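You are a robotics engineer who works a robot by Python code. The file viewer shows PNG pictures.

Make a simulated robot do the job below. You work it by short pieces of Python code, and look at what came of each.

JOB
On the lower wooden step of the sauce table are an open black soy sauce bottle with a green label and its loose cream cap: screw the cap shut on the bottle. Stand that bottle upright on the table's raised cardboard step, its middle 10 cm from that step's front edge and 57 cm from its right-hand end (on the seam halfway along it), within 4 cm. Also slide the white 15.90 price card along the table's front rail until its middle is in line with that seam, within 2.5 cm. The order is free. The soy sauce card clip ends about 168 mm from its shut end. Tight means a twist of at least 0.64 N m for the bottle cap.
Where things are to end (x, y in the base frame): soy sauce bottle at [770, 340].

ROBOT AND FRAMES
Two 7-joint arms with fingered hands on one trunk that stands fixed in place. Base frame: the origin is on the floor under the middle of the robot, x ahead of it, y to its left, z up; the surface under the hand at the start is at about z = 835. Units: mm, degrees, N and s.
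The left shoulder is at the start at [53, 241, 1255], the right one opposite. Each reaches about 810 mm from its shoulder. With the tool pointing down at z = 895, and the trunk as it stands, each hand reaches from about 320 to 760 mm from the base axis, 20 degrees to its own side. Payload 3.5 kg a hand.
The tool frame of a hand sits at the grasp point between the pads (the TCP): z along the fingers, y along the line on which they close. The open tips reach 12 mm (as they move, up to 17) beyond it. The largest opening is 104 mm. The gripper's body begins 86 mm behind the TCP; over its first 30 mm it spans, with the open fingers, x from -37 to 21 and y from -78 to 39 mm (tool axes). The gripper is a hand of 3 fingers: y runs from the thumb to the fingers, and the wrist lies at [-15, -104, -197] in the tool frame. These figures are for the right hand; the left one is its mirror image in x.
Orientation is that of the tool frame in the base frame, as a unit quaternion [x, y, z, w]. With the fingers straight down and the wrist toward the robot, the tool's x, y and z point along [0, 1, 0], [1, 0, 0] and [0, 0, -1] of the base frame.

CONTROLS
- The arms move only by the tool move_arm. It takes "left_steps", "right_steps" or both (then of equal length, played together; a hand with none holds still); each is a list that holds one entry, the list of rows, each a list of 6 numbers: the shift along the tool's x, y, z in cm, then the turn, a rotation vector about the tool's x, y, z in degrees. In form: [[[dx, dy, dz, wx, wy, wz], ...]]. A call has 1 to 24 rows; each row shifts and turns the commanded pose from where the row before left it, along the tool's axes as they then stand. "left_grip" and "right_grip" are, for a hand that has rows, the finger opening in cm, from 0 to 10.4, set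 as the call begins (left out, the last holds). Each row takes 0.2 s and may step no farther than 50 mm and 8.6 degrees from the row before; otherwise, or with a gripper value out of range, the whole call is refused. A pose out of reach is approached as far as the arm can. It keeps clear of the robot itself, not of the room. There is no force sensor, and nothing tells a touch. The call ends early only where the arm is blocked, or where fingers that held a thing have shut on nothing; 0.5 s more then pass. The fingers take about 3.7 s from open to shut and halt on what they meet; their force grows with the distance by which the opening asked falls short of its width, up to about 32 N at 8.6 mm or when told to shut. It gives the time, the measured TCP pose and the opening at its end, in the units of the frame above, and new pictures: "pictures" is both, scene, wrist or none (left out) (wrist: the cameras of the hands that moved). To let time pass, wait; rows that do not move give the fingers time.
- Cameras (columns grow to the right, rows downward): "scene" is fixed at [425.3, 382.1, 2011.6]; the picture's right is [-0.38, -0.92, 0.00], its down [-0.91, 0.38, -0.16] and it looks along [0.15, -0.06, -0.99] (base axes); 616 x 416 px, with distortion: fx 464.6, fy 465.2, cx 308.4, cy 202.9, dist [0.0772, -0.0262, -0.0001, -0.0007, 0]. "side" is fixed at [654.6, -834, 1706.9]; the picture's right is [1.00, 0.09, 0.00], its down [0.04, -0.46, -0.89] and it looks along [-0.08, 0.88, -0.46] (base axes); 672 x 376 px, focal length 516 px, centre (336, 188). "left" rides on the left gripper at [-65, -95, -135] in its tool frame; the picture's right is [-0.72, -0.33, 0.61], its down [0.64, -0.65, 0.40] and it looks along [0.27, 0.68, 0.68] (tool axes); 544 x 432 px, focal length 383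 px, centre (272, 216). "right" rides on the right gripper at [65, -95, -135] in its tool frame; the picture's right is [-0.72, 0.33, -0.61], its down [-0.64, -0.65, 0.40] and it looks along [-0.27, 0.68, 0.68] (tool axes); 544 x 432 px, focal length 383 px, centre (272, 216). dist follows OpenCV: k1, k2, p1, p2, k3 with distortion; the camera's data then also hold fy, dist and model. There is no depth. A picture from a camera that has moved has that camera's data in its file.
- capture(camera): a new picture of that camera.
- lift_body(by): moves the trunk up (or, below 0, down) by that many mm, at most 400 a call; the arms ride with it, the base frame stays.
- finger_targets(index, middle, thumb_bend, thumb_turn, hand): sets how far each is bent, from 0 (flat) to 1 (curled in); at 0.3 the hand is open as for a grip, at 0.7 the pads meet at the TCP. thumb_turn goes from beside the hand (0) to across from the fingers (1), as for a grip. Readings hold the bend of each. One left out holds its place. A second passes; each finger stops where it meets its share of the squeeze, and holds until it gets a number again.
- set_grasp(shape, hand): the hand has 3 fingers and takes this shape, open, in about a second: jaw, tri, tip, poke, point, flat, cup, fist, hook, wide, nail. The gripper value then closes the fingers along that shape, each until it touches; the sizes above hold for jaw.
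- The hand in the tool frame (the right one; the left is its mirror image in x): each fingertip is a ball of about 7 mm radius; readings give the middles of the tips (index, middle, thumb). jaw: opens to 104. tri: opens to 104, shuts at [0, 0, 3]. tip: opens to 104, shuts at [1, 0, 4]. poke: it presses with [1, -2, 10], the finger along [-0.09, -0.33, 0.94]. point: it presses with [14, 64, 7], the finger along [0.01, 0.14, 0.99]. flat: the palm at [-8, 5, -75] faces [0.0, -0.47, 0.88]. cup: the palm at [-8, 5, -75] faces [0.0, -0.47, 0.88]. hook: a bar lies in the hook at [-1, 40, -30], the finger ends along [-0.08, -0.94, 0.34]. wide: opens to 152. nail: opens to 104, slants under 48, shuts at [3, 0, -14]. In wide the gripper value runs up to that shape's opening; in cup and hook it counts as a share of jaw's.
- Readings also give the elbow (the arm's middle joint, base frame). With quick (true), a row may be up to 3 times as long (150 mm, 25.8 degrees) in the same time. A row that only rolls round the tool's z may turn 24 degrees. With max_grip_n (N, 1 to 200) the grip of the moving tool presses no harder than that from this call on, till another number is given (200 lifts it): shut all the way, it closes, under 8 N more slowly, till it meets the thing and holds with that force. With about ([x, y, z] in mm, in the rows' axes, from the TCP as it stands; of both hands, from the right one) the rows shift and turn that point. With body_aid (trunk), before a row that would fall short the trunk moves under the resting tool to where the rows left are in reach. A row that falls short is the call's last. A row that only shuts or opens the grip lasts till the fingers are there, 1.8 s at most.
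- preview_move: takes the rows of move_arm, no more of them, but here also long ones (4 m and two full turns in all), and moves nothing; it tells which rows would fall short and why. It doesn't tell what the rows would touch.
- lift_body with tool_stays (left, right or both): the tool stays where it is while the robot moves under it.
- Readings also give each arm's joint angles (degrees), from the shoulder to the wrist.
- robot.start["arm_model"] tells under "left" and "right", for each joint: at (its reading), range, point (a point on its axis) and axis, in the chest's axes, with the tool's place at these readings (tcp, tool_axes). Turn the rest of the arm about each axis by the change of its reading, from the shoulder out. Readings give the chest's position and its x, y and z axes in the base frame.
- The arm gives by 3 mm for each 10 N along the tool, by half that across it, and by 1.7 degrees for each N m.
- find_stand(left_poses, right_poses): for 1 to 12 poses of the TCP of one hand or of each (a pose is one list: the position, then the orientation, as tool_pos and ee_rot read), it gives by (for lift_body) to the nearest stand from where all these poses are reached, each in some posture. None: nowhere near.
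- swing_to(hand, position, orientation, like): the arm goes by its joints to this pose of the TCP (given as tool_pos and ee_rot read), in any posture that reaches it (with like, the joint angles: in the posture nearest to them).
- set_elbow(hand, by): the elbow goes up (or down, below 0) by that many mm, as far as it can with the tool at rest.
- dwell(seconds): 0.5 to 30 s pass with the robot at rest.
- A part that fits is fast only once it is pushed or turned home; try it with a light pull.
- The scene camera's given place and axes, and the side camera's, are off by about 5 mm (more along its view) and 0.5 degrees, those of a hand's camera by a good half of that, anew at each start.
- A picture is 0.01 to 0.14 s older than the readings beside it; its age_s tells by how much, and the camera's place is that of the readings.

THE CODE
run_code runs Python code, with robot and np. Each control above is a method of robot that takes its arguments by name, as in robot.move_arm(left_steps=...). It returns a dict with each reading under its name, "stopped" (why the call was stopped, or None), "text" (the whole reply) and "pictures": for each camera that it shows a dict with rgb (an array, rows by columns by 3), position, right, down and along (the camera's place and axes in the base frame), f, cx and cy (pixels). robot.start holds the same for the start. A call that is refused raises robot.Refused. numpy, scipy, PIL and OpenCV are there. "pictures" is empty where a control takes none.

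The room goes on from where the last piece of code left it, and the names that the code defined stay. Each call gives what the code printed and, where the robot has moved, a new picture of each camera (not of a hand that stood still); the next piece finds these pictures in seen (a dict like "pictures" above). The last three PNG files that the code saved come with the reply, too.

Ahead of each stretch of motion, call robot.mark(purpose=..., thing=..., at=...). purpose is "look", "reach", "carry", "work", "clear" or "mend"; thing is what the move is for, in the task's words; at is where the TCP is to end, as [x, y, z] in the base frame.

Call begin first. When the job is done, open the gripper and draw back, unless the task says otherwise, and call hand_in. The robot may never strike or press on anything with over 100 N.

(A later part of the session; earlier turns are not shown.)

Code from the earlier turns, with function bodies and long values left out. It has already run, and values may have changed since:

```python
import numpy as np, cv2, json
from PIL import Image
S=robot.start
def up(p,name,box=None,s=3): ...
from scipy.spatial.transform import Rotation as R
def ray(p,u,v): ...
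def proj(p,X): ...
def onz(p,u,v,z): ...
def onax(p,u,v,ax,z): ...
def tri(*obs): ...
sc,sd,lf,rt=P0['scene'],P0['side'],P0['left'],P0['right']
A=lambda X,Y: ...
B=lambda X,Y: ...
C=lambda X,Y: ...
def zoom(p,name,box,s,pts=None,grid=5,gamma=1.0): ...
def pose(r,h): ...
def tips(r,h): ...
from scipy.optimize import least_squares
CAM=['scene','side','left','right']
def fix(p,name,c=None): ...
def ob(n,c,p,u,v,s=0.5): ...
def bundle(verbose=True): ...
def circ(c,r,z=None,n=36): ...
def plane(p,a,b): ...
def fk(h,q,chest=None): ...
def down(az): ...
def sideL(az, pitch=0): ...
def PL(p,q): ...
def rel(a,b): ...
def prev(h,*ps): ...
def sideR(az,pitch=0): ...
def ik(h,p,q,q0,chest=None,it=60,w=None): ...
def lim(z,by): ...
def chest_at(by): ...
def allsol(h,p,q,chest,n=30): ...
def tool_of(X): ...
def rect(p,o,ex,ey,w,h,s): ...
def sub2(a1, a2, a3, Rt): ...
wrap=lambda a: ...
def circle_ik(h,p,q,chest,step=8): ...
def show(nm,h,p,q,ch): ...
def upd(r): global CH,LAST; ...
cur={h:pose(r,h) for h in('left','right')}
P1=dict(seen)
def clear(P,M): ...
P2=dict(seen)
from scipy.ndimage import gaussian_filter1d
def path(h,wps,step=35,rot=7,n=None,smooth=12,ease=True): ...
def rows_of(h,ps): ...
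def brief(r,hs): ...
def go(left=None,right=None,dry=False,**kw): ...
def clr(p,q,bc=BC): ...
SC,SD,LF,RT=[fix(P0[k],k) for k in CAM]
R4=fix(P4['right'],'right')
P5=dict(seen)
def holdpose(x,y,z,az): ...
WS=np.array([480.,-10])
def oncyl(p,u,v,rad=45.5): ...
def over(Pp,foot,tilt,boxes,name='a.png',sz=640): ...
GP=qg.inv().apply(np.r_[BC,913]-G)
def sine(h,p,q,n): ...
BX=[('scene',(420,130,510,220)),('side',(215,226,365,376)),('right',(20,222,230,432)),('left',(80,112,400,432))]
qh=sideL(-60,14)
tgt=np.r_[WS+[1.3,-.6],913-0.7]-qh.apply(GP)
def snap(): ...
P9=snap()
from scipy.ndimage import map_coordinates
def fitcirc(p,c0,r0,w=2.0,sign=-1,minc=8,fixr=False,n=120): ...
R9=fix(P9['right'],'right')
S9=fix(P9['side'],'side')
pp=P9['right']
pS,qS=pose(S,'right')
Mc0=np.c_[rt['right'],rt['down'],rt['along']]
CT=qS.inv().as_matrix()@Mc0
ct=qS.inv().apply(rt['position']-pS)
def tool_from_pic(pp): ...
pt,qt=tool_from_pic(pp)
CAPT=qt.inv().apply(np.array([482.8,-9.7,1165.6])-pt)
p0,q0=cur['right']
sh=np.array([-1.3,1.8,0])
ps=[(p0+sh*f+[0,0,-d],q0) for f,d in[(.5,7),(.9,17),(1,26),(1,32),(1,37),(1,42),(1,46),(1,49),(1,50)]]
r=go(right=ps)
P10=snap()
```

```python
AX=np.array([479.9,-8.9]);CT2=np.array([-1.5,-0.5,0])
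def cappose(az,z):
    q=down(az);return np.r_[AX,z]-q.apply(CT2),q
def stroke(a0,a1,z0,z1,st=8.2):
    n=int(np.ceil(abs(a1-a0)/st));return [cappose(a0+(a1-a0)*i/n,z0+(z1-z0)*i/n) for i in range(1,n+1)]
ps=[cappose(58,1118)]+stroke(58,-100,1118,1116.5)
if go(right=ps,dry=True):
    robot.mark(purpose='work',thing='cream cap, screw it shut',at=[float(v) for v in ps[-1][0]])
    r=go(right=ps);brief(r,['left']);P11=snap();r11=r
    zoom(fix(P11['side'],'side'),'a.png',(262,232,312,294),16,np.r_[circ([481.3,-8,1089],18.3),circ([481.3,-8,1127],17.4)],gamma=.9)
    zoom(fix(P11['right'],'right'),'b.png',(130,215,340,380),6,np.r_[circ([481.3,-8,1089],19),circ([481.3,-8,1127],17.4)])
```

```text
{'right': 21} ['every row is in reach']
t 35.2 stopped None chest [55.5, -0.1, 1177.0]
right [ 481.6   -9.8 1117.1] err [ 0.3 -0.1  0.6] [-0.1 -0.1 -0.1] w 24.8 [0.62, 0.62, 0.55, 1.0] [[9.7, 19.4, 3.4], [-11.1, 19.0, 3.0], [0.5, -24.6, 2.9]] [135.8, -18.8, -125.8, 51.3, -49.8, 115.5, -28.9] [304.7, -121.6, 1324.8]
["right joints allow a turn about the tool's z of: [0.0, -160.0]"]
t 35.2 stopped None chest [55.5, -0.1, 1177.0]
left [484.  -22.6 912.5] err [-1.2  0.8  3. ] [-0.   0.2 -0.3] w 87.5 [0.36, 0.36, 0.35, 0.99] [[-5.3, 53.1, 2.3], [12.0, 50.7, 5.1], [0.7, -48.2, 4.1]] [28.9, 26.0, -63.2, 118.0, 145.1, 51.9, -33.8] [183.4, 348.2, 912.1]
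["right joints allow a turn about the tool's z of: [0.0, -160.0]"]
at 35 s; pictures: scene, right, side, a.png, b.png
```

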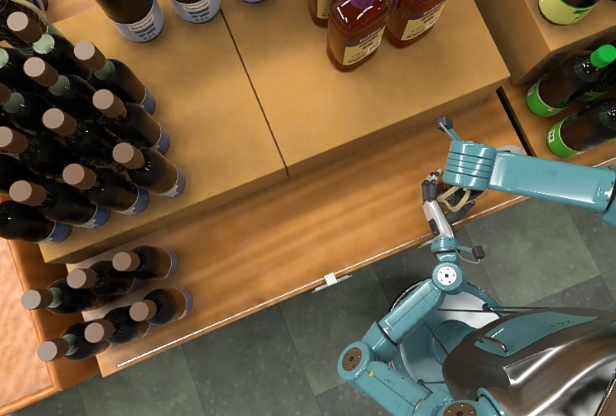

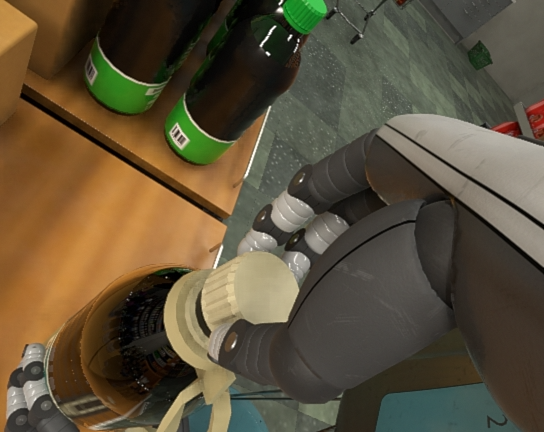

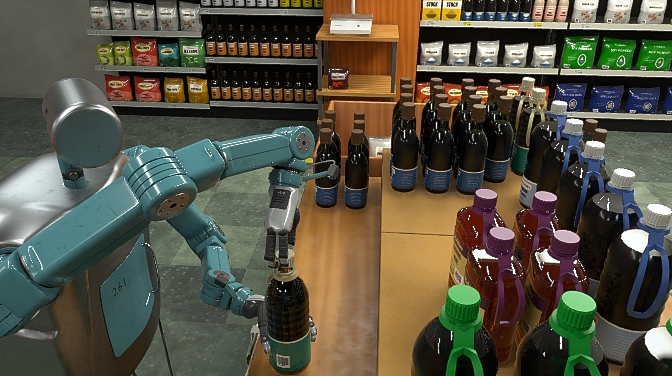

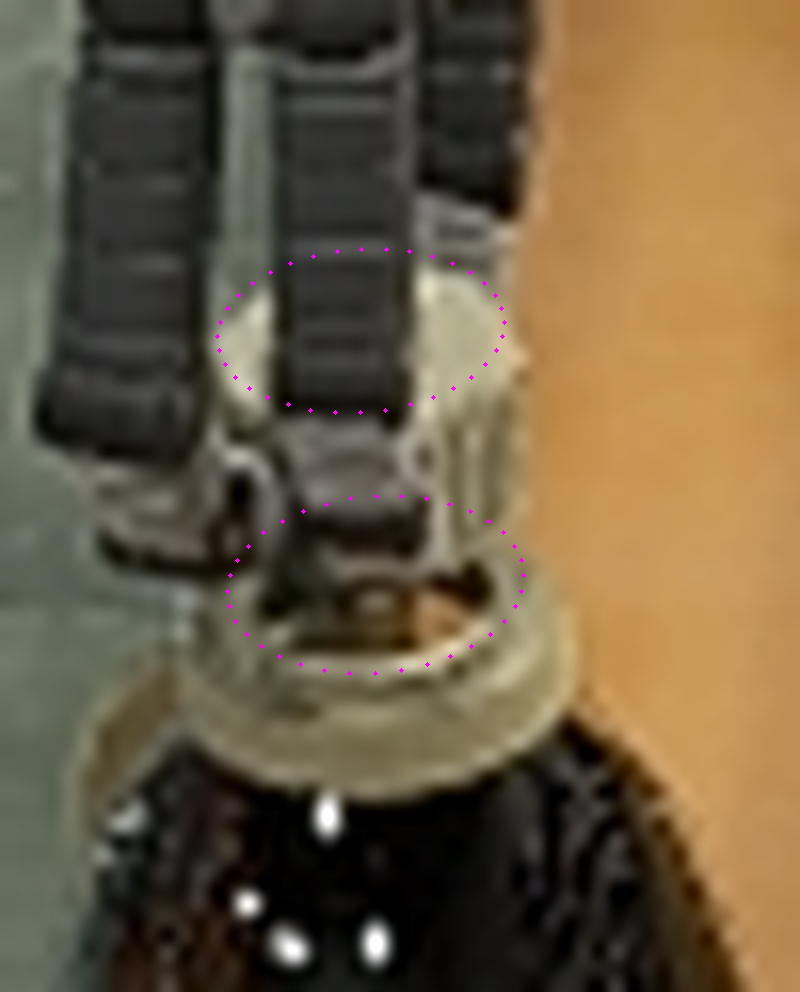

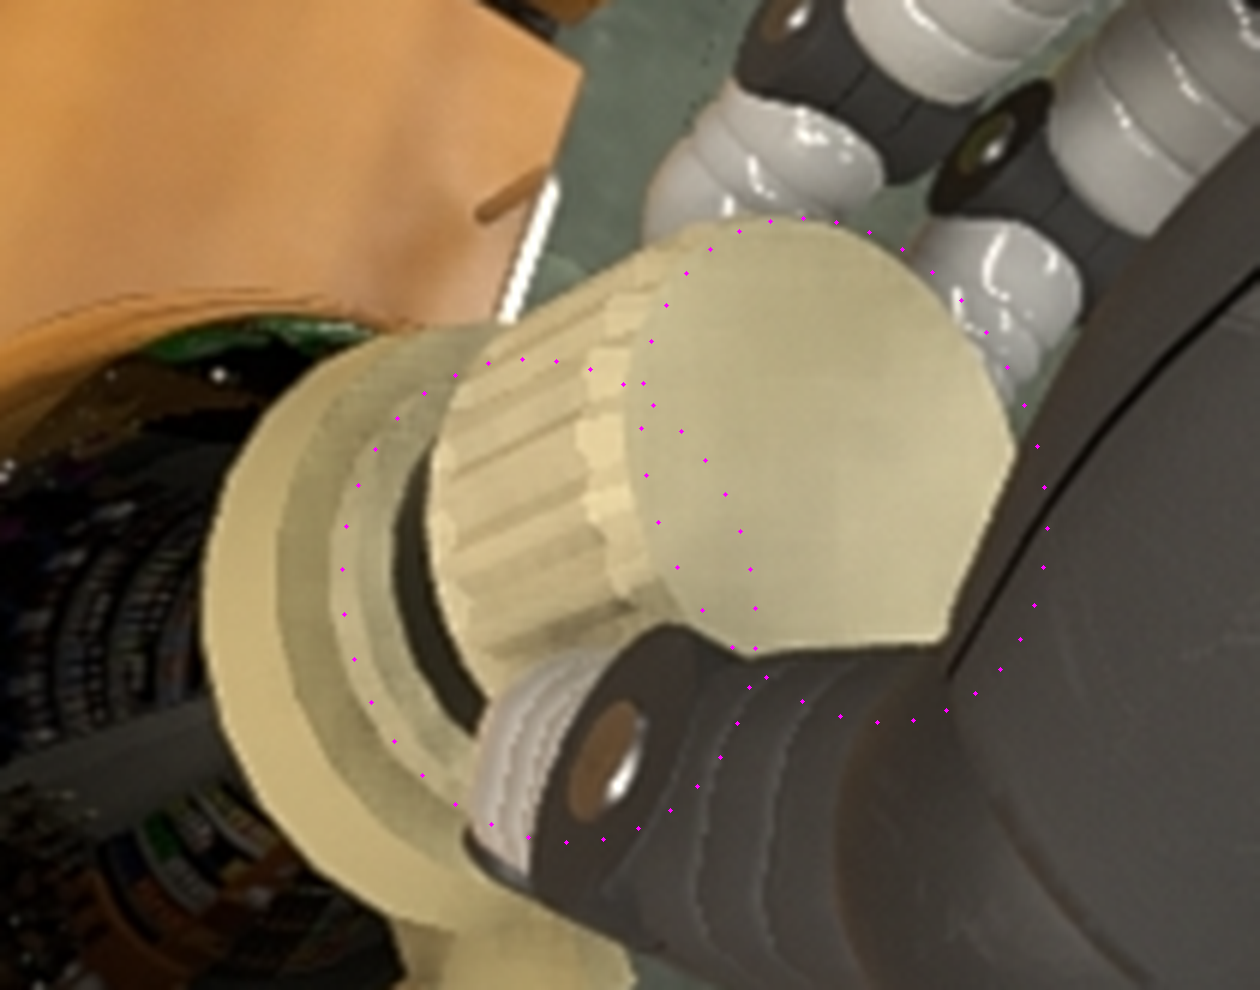

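```python
def rewind(a_from,a_to,z):
    p,q=cur['right'];n=int(np.ceil((a_to-8-a_from)/22))
    ps=[(p,q)]+[(p,down(a_from+(a_to-8-a_from)*i/n)) for i in range(1,n+1)]+[cappose(a_to,z)]
    rows=rows_of('right',ps)
    for i in range(n+1): rows[i]=[0,0,0,0,0,round(rows[i][5],4)]
    r=robot.move_arm(right_steps=[rows],right_grip=5.0);upd(r);cur['right']=ps[-1];brief(r,['right']);return r
def capview(Pp,z):
    a=zoom(fix(Pp['side'],'side'),None,(262,236,312,291),12,np.r_[circ([481.3,-8,1089],18.3),circ([481.3,-8,z],17.4)],gamma=.9)
    b=zoom(fix(Pp['right'],'right'),None,(140,215,330,380),4)
    return np.hstack([a,b])
r=rewind(-100,58,1116.5);Pa=snap()
if r['stopped'] is None:
    r=go(right=[cur['right']],right_grip=0);Pb=snap()
    r=go(right=stroke(58,-98,1116,1112.5));brief(r,['left']);P12=snap()
    Image.fromarray(np.vstack([capview(Pa,1124),capview(Pb,1124)])).save('a.png');Image.fromarray(capview(P12,1120.5)).save('b.png')
```

```text
t 38.7 stopped None chest [54.4, 0.1, 1177.7]
right [ 479.3   -9.  1115.2] err [ 0.4 -1.3 -1.3] [ 0.1 -0.1 -0.2] w 50.6 [0.51, 0.51, 0.5, 1.0] [[6.3, 32.2, 4.5], [-11.1, 31.8, 2.9], [-0.2, -32.7, 2.7]] [118.1, 29.2, -88.0, 101.9, -82.2, 62.0, -161.4] [335.9, -361.9, 1269.5]
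["right joints allow a turn about the tool's z of: [160.0, 0.0]"]
t 40.6 stopped None chest [54.4, 0.2, 1177.7]
right [ 479.7   -7.4 1116. ] err [ 0.8  0.3 -0.5] [ 0.2 -0.2 -0. ] w 29.2 [0.6, 0.6, 0.57, 1.0] [[5.7, 19.9, 4.4], [-11.5, 20.5, 3.7], [0.3, -24.3, 3.2]] [118.0, 29.2, -87.9, 101.9, -82.2, 61.9, -161.5] [335.5, -361.7, 1266.1]
["right joints allow a turn about the tool's z of: [160.0, 0.0]"]
t 45.0 stopped None chest [56.1, -0.3, 1175.9]
right [ 481.3  -10.9 1114.2] err [-0.  -1.3  1.7] [-0.  -0.1 -0.3] w 26.8 [0.6, 0.6, 0.56, 1.0] [[7.4, 20.1, 4.0], [-10.7, 19.3, 3.3], [0.3, -23.7, 2.1]] [134.5, -17.3, -122.3, 53.2, -53.5, 115.6, -28.2] [311.3, -127.1, 1321.0]
["right joints allow a turn about the tool's z of: [10.0, -160.0]"]
t 45.0 stopped None chest [56.1, -0.3, 1175.9]
left [483.6 -22.8 912.6] err [-1.6  0.6  3.1] [ 0.1  0.  -0.3] w 87.6 [0.36, 0.36, 0.35, 0.99] [[-5.3, 53.1, 2.3], [12.0, 50.7, 5.1], [0.7, -48.2, 4.1]] [28.9, 26.0, -63.2, 117.9, 145.1, 51.9, -33.7] [182.7, 350.1, 909.5]
["right joints allow a turn about the tool's z of: [10.0, -160.0]"]
at 45 s; pictures: scene, right, side, a.png, b.png
```

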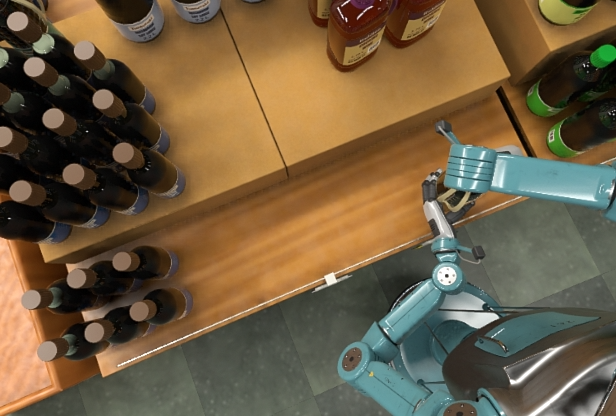

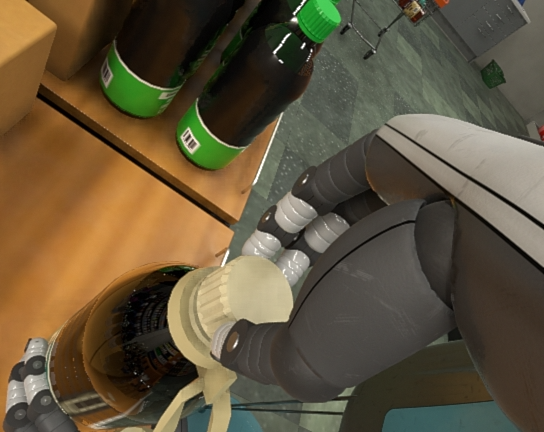

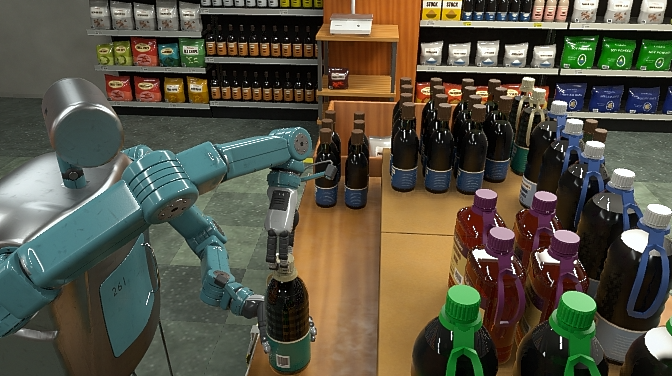

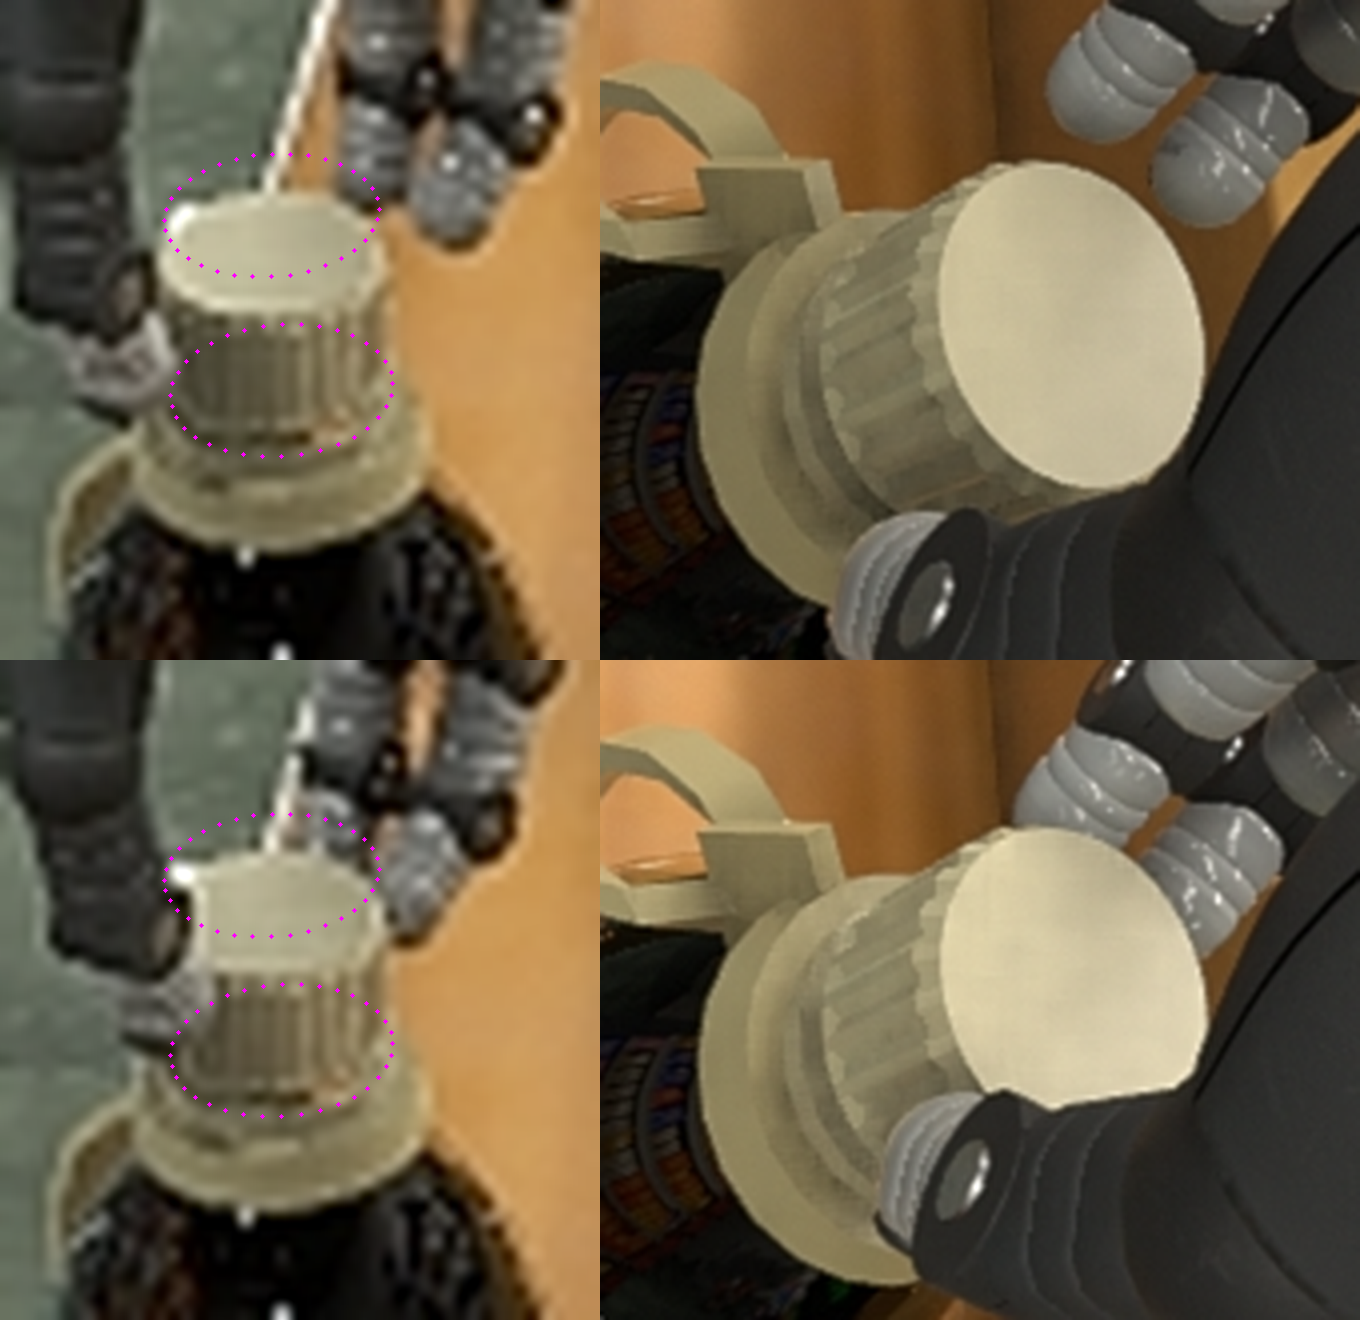

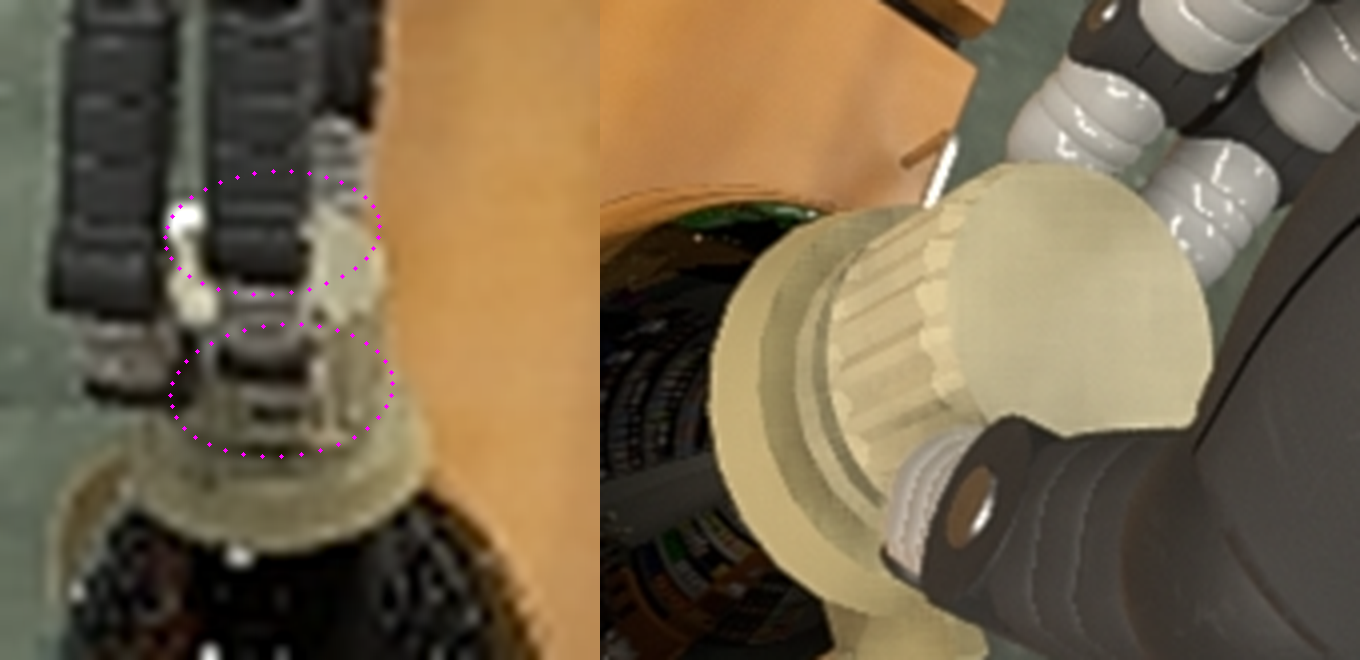

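```python
def lag(r):
    return np.degrees((pose(r,'right')[1]*cur['right'][1].inv()).as_rotvec())[2]
r=rewind(-98,58,1108.5);Pa=snap()
print(fitcirc(fix(Pa['right'],'right'),[481.3,-8,1115.5],17.4))
if r['stopped'] is None:
    r=go(right=[cur['right']],right_grip=0);Pb=snap()
    a=58;z=1108.5;PS=[]
    for da in(98,29,29):
        r=go(right=stroke(a,a-da,z,z-da/90));a-=da;z-=da/90;brief(r,['left']);PS.append(snap())
        if r['stopped'] or lag(r)>0.6: break
    print(a,z)
    Image.fromarray(np.vstack([capview(Pa,1115.5),capview(Pb,1115.5)])).save('a.png');Image.fromarray(np.vstack([capview(p,1114) for p in PS[-2:]])).save('b.png')
```

```text
t 48.3 stopped None chest [55.1, -0.0, 1177.5]
right [ 479.    -8.7 1108.1] err [ 0.1 -1.  -0.4] [ 0.1 -0.1  0.1] w 49.5 [0.51, 0.51, 0.53, 1.0] [[5.9, 32.3, 3.9], [-10.9, 32.6, 4.1], [0.2, -34.1, 3.1]] [118.0, 29.5, -89.1, 102.5, -82.4, 60.7, -161.7] [334.8, -362.2, 1261.0]
["right joints allow a turn about the tool's z of: [160.0, 0.0]"]
(array([ 481.9,   -8.8, 1115.5]), np.float64(17.85), 93)
t 50.0 stopped None chest [55.1, -0.0, 1177.3]
right [ 479.1   -9.5 1107.7] err [ 0.2 -1.8 -0.8] [ 0.1 -0.  -0.2] w 28.7 [0.6, 0.6, 0.57, 1.0] [[6.0, 20.8, 3.2], [-11.0, 19.9, 2.9], [-0.4, -23.8, 3.3]] [118.0, 29.5, -89.2, 102.6, -82.5, 60.7, -161.3] [334.8, -362.2, 1261.0]
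["right joints allow a turn about the tool's z of: [160.0, 0.0]"]
t 53.0 stopped None chest [55.3, -0.2, 1177.5]
right [ 481.6   -8.6 1106.5] err [ 0.4 -0.5 -0.9] [ 0.1  0.  -0.1] w 25.1 [0.6, 0.6, 0.57, 1.0] [[9.3, 20.3, 4.2], [-10.7, 20.2, 3.4], [0.2, -23.3, 3.1]] [132.4, 2.3, -102.6, 91.3, -87.2, 100.3, -57.7] [329.4, -225.0, 1336.8]
["right joints allow a turn about the tool's z of: [70.0, -100.0]"]
t 53.0 stopped None chest [55.3, -0.2, 1177.5]
left [483.9 -22.4 912.5] err [-1.3  1.   3. ] [ 0.1  0.4 -0.3] w 88.4 [0.36, 0.36, 0.35, 0.99] [[-5.7, 53.0, 1.8], [12.0, 50.7, 5.1], [1.3, -49.5, 3.4]] [28.9, 26.0, -63.2, 117.9, 145.2, 51.9, -33.7] [185.1, 353.1, 911.3]
["right joints allow a turn about the tool's z of: [70.0, -100.0]"]
t 54.2 stopped None chest [55.1, 0.7, 1176.2]
right [ 481.1  -11.1 1106.3] err [-0.4 -2.3 -0.8] [ 0.2  0.3 -0.2] w 24.7 [0.59, 0.61, 0.57, 0.98] [[3.9, 21.1, 3.6], [-11.7, 19.2, 2.8], [6.3, -22.6, 2.7]] [128.8, -6.0, -103.4, 74.3, -79.0, 113.5, -39.6] [336.0, -181.2, 1318.9]
["right joints allow a turn about the tool's z of: [40.0, -130.0]"]
t 54.2 stopped None chest [55.1, 0.7, 1176.2]
left [484.2 -22.5 912.6] err [-1.   0.9  3.1] [ 0.1  0.4 -0.3] w 88.4 [0.36, 0.36, 0.35, 0.99] [[-5.7, 53.0, 1.8], [12.0, 50.7, 5.1], [1.3, -49.5, 3.4]] [28.9, 26.0, -63.2, 117.7, 145.3, 51.8, -33.7] [183.6, 349.3, 915.5]
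["right joints allow a turn about the tool's z of: [40.0, -130.0]"]
t 55.9 stopped None chest [55.3, -0.4, 1176.4]
right [ 481.2  -10.7 1105.8] err [-0.1 -1.1 -1. ] [0.1 0.1 0.1] w 25.1 [0.59, 0.6, 0.57, 1.0] [[3.9, 21.1, 3.6], [-11.2, 20.4, 4.1], [0.3, -22.5, 3.2]] [132.6, -16.5, -120.1, 54.2, -56.0, 115.9, -26.9] [317.5, -128.9, 1315.8]
["right joints allow a turn about the tool's z of: [10.0, -160.0]"]
t 55.9 stopped None chest [55.3, -0.4, 1176.4]
left [483.8 -22.5 912.5] err [-1.4  0.9  3. ] [ 0.2  0.3 -0.3] w 88.4 [0.36, 0.36, 0.35, 0.99] [[-5.7, 53.0, 1.8], [12.0, 50.7, 5.1], [1.3, -49.5, 3.4]] [28.9, 26.0, -63.2, 117.9, 145.1, 51.9, -33.7] [185.6, 350.6, 914.0]
["right joints allow a turn about the tool's z of: [10.0, -160.0]"]
-98 1106.7666666666664
at 56 s; pictures: scene, right, side, a.png, b.png
```

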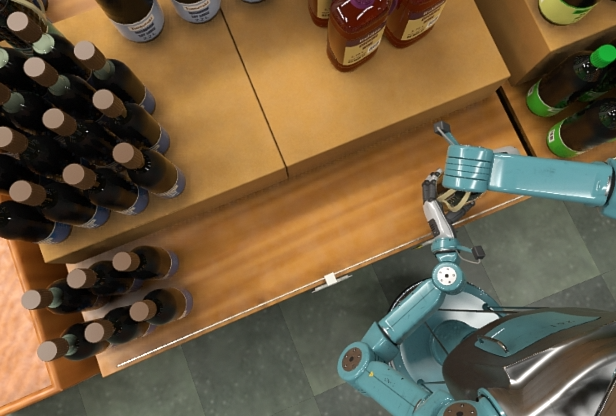

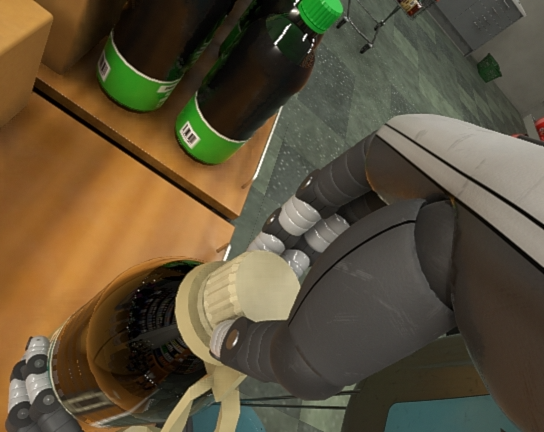

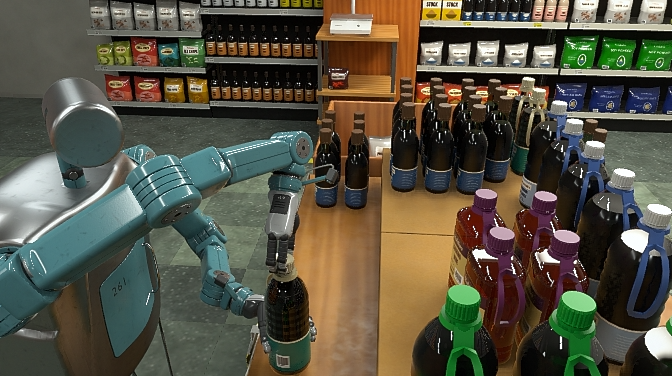

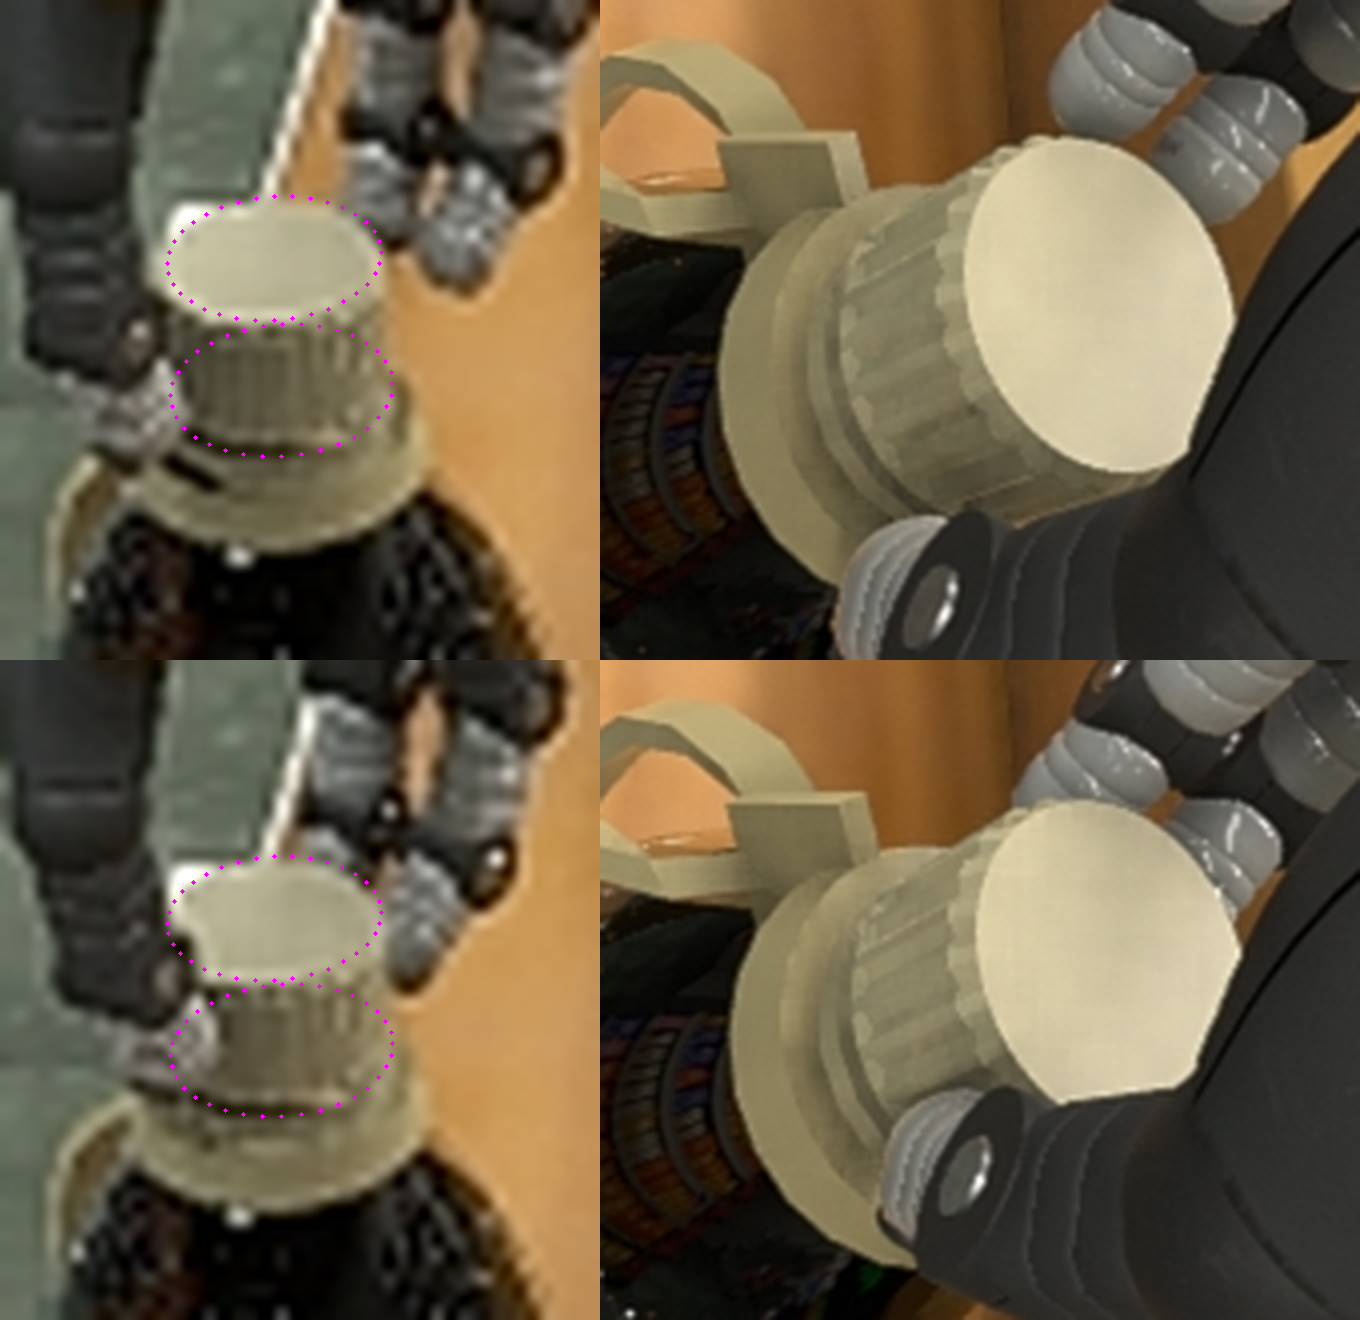

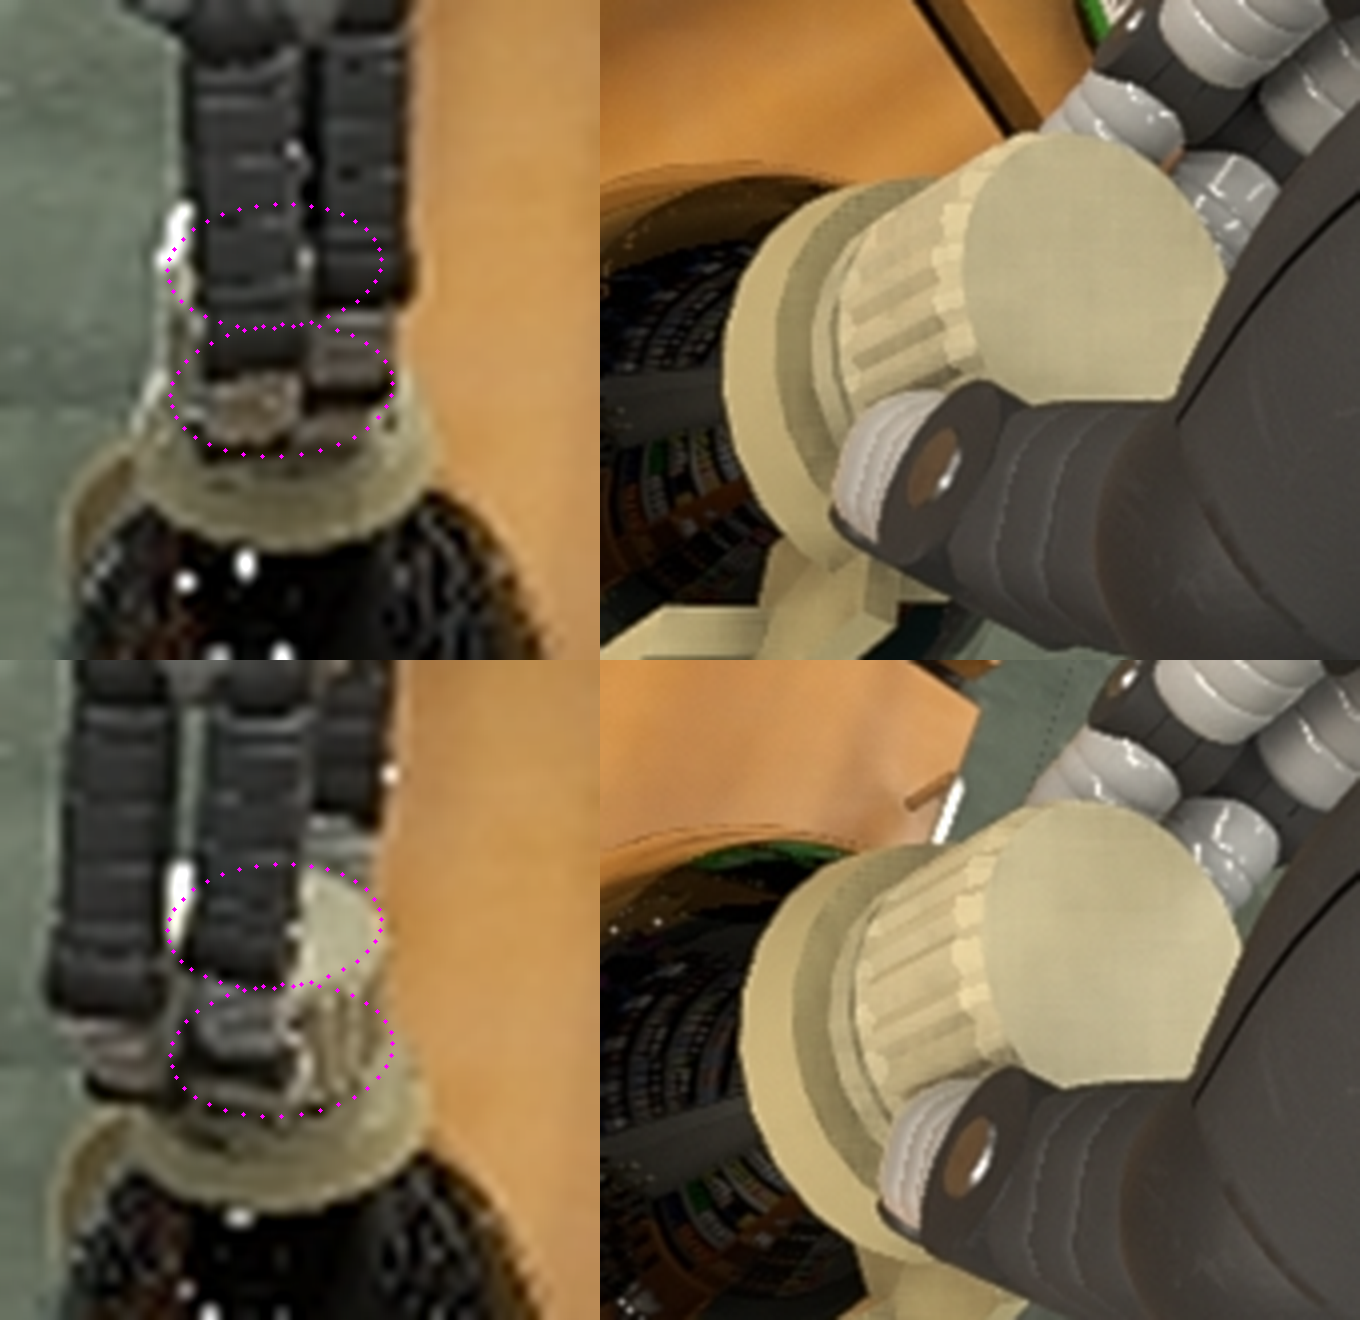

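```python
def rewind(a_from,a_to,z):
    p,q=cur['right'];p2=np.r_[p[:2],z];n=int(np.ceil((a_to-16-a_from)/22))
    ps=[(p,q),(p2,down(a_from+8))]+[(p2,down(a_from+8+(a_to-16-a_from)*i/n)) for i in range(1,n+1)]+[cappose(a_to,z)]
    rows=rows_of('right',ps);rows[0]=[0]*6
    for i in range(2,n+2): rows[i]=[0,0,0,0,0,round(rows[i][5],4)]
    r=robot.move_arm(right_steps=[rows],right_grip=5.0);upd(r);cur['right']=ps[-1];brief(r,['right']);return r
r=rewind(-98,58,1109.5);Pa=snap()
if r['stopped'] is None:
    r=go(right=[cur['right']],right_grip=0);Pb=snap()
    a=58;z=1109.3;PS=[]
    for da in(41,33,33):
        r=go(right=stroke(a,a-da,z,z-da/90,st=8.3));a-=da;z-=da/90;brief(r,['left']);PS.append(snap())
        if r['stopped'] or lag(r)>0.5: break
    print(a,z)
    Image.fromarray(np.vstack([capview(Pa,1113.5),capview(Pb,1113.5)])).save('a.png');Image.fromarray(np.vstack([capview(p,1113) for p in PS[-2:]])).save('b.png')
```

```text
t 59.4 stopped None chest [54.6, 0.2, 1176.3]
right [ 479.4   -8.3 1108.5] err [ 0.5 -0.6 -1. ] [ 0.  0. -0.] w 49.6 [0.5, 0.51, 0.51, 1.0] [[5.6, 32.2, 4.4], [-11.4, 31.0, 3.9], [-0.4, -32.3, 3.0]] [116.9, 29.4, -87.7, 102.5, -83.3, 61.9, -161.2] [337.1, -362.0, 1262.9]
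["right joints allow a turn about the tool's z of: [160.0, 0.0]"]
t 61.2 stopped None chest [54.6, 0.2, 1176.3]
right [ 479.1   -8.3 1108.4] err [ 0.2 -0.6 -1.1] [-0.1  0.  -0.2] w 27.8 [0.6, 0.6, 0.57, 1.0] [[6.2, 19.8, 3.5], [-11.4, 19.7, 2.8], [-0.5, -24.3, 3.7]] [117.0, 29.3, -87.8, 102.6, -83.4, 61.9, -160.9] [337.1, -362.0, 1262.9]
["right joints allow a turn about the tool's z of: [160.0, 0.0]"]
t 62.7 stopped None chest [54.8, 0.2, 1176.0]
right [ 479.9   -7.7 1108.7] err [-0.  -0.4 -0.1] [0.1 0.2 0.1] w 24.3 [0.62, 0.59, 0.58, 1.0] [[8.5, 18.2, 2.6], [-10.8, 22.7, 3.9], [-6.5, -22.2, 2.4]] [127.5, 22.1, -96.4, 108.6, -98.4, 73.3, -106.6] [331.6, -327.0, 1311.9]
["right joints allow a turn about the tool's z of: [120.0, -40.0]"]
t 62.7 stopped None chest [54.8, 0.2, 1176.0]
left [484.1 -22.8 912.7] err [-1.1  0.6  3.2] [ 0.2  0.1 -0.6] w 88.4 [0.36, 0.36, 0.35, 0.99] [[-5.7, 53.0, 1.8], [12.0, 50.7, 5.1], [1.3, -49.5, 3.4]] [29.0, 26.1, -63.3, 117.7, 145.2, 51.4, -33.7] [183.4, 350.7, 914.9]
["right joints allow a turn about the tool's z of: [120.0, -40.0]"]
t 64.2 stopped None chest [55.0, 0.3, 1175.9]
right [ 481.3   -9.4 1108.6] err [ 0.5 -1.8  0.1] [ 0.1 -0.1  1.3] w 23.7 [0.62, 0.6, 0.58, 1.0] [[5.9, 19.1, 2.5], [-11.1, 21.2, 3.1], [-10.8, -22.9, 1.6]] [131.1, 11.4, -99.4, 102.3, -95.5, 89.6, -76.5] [331.6, -270.3, 1332.1]
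["right joints allow a turn about the tool's z of: [90.0, -80.0]"]
t 64.2 stopped None chest [55.0, 0.3, 1175.9]
left [483.6 -22.9 913.1] err [-1.6  0.5  3.6] [ 0.  -0.  -1.6] w 88.7 [0.36, 0.36, 0.35, 0.99] [[-5.4, 52.9, 3.0], [10.6, 49.8, 6.3], [1.5, -49.8, 3.7]] [29.4, 26.8, -63.3, 117.8, 146.1, 50.3, -33.6] [182.4, 354.2, 912.7]
["right joints allow a turn about the tool's z of: [90.0, -80.0]"]
-16 1108.4777777777779
at 64 s; pictures: scene, right, side, a.png, b.png
```

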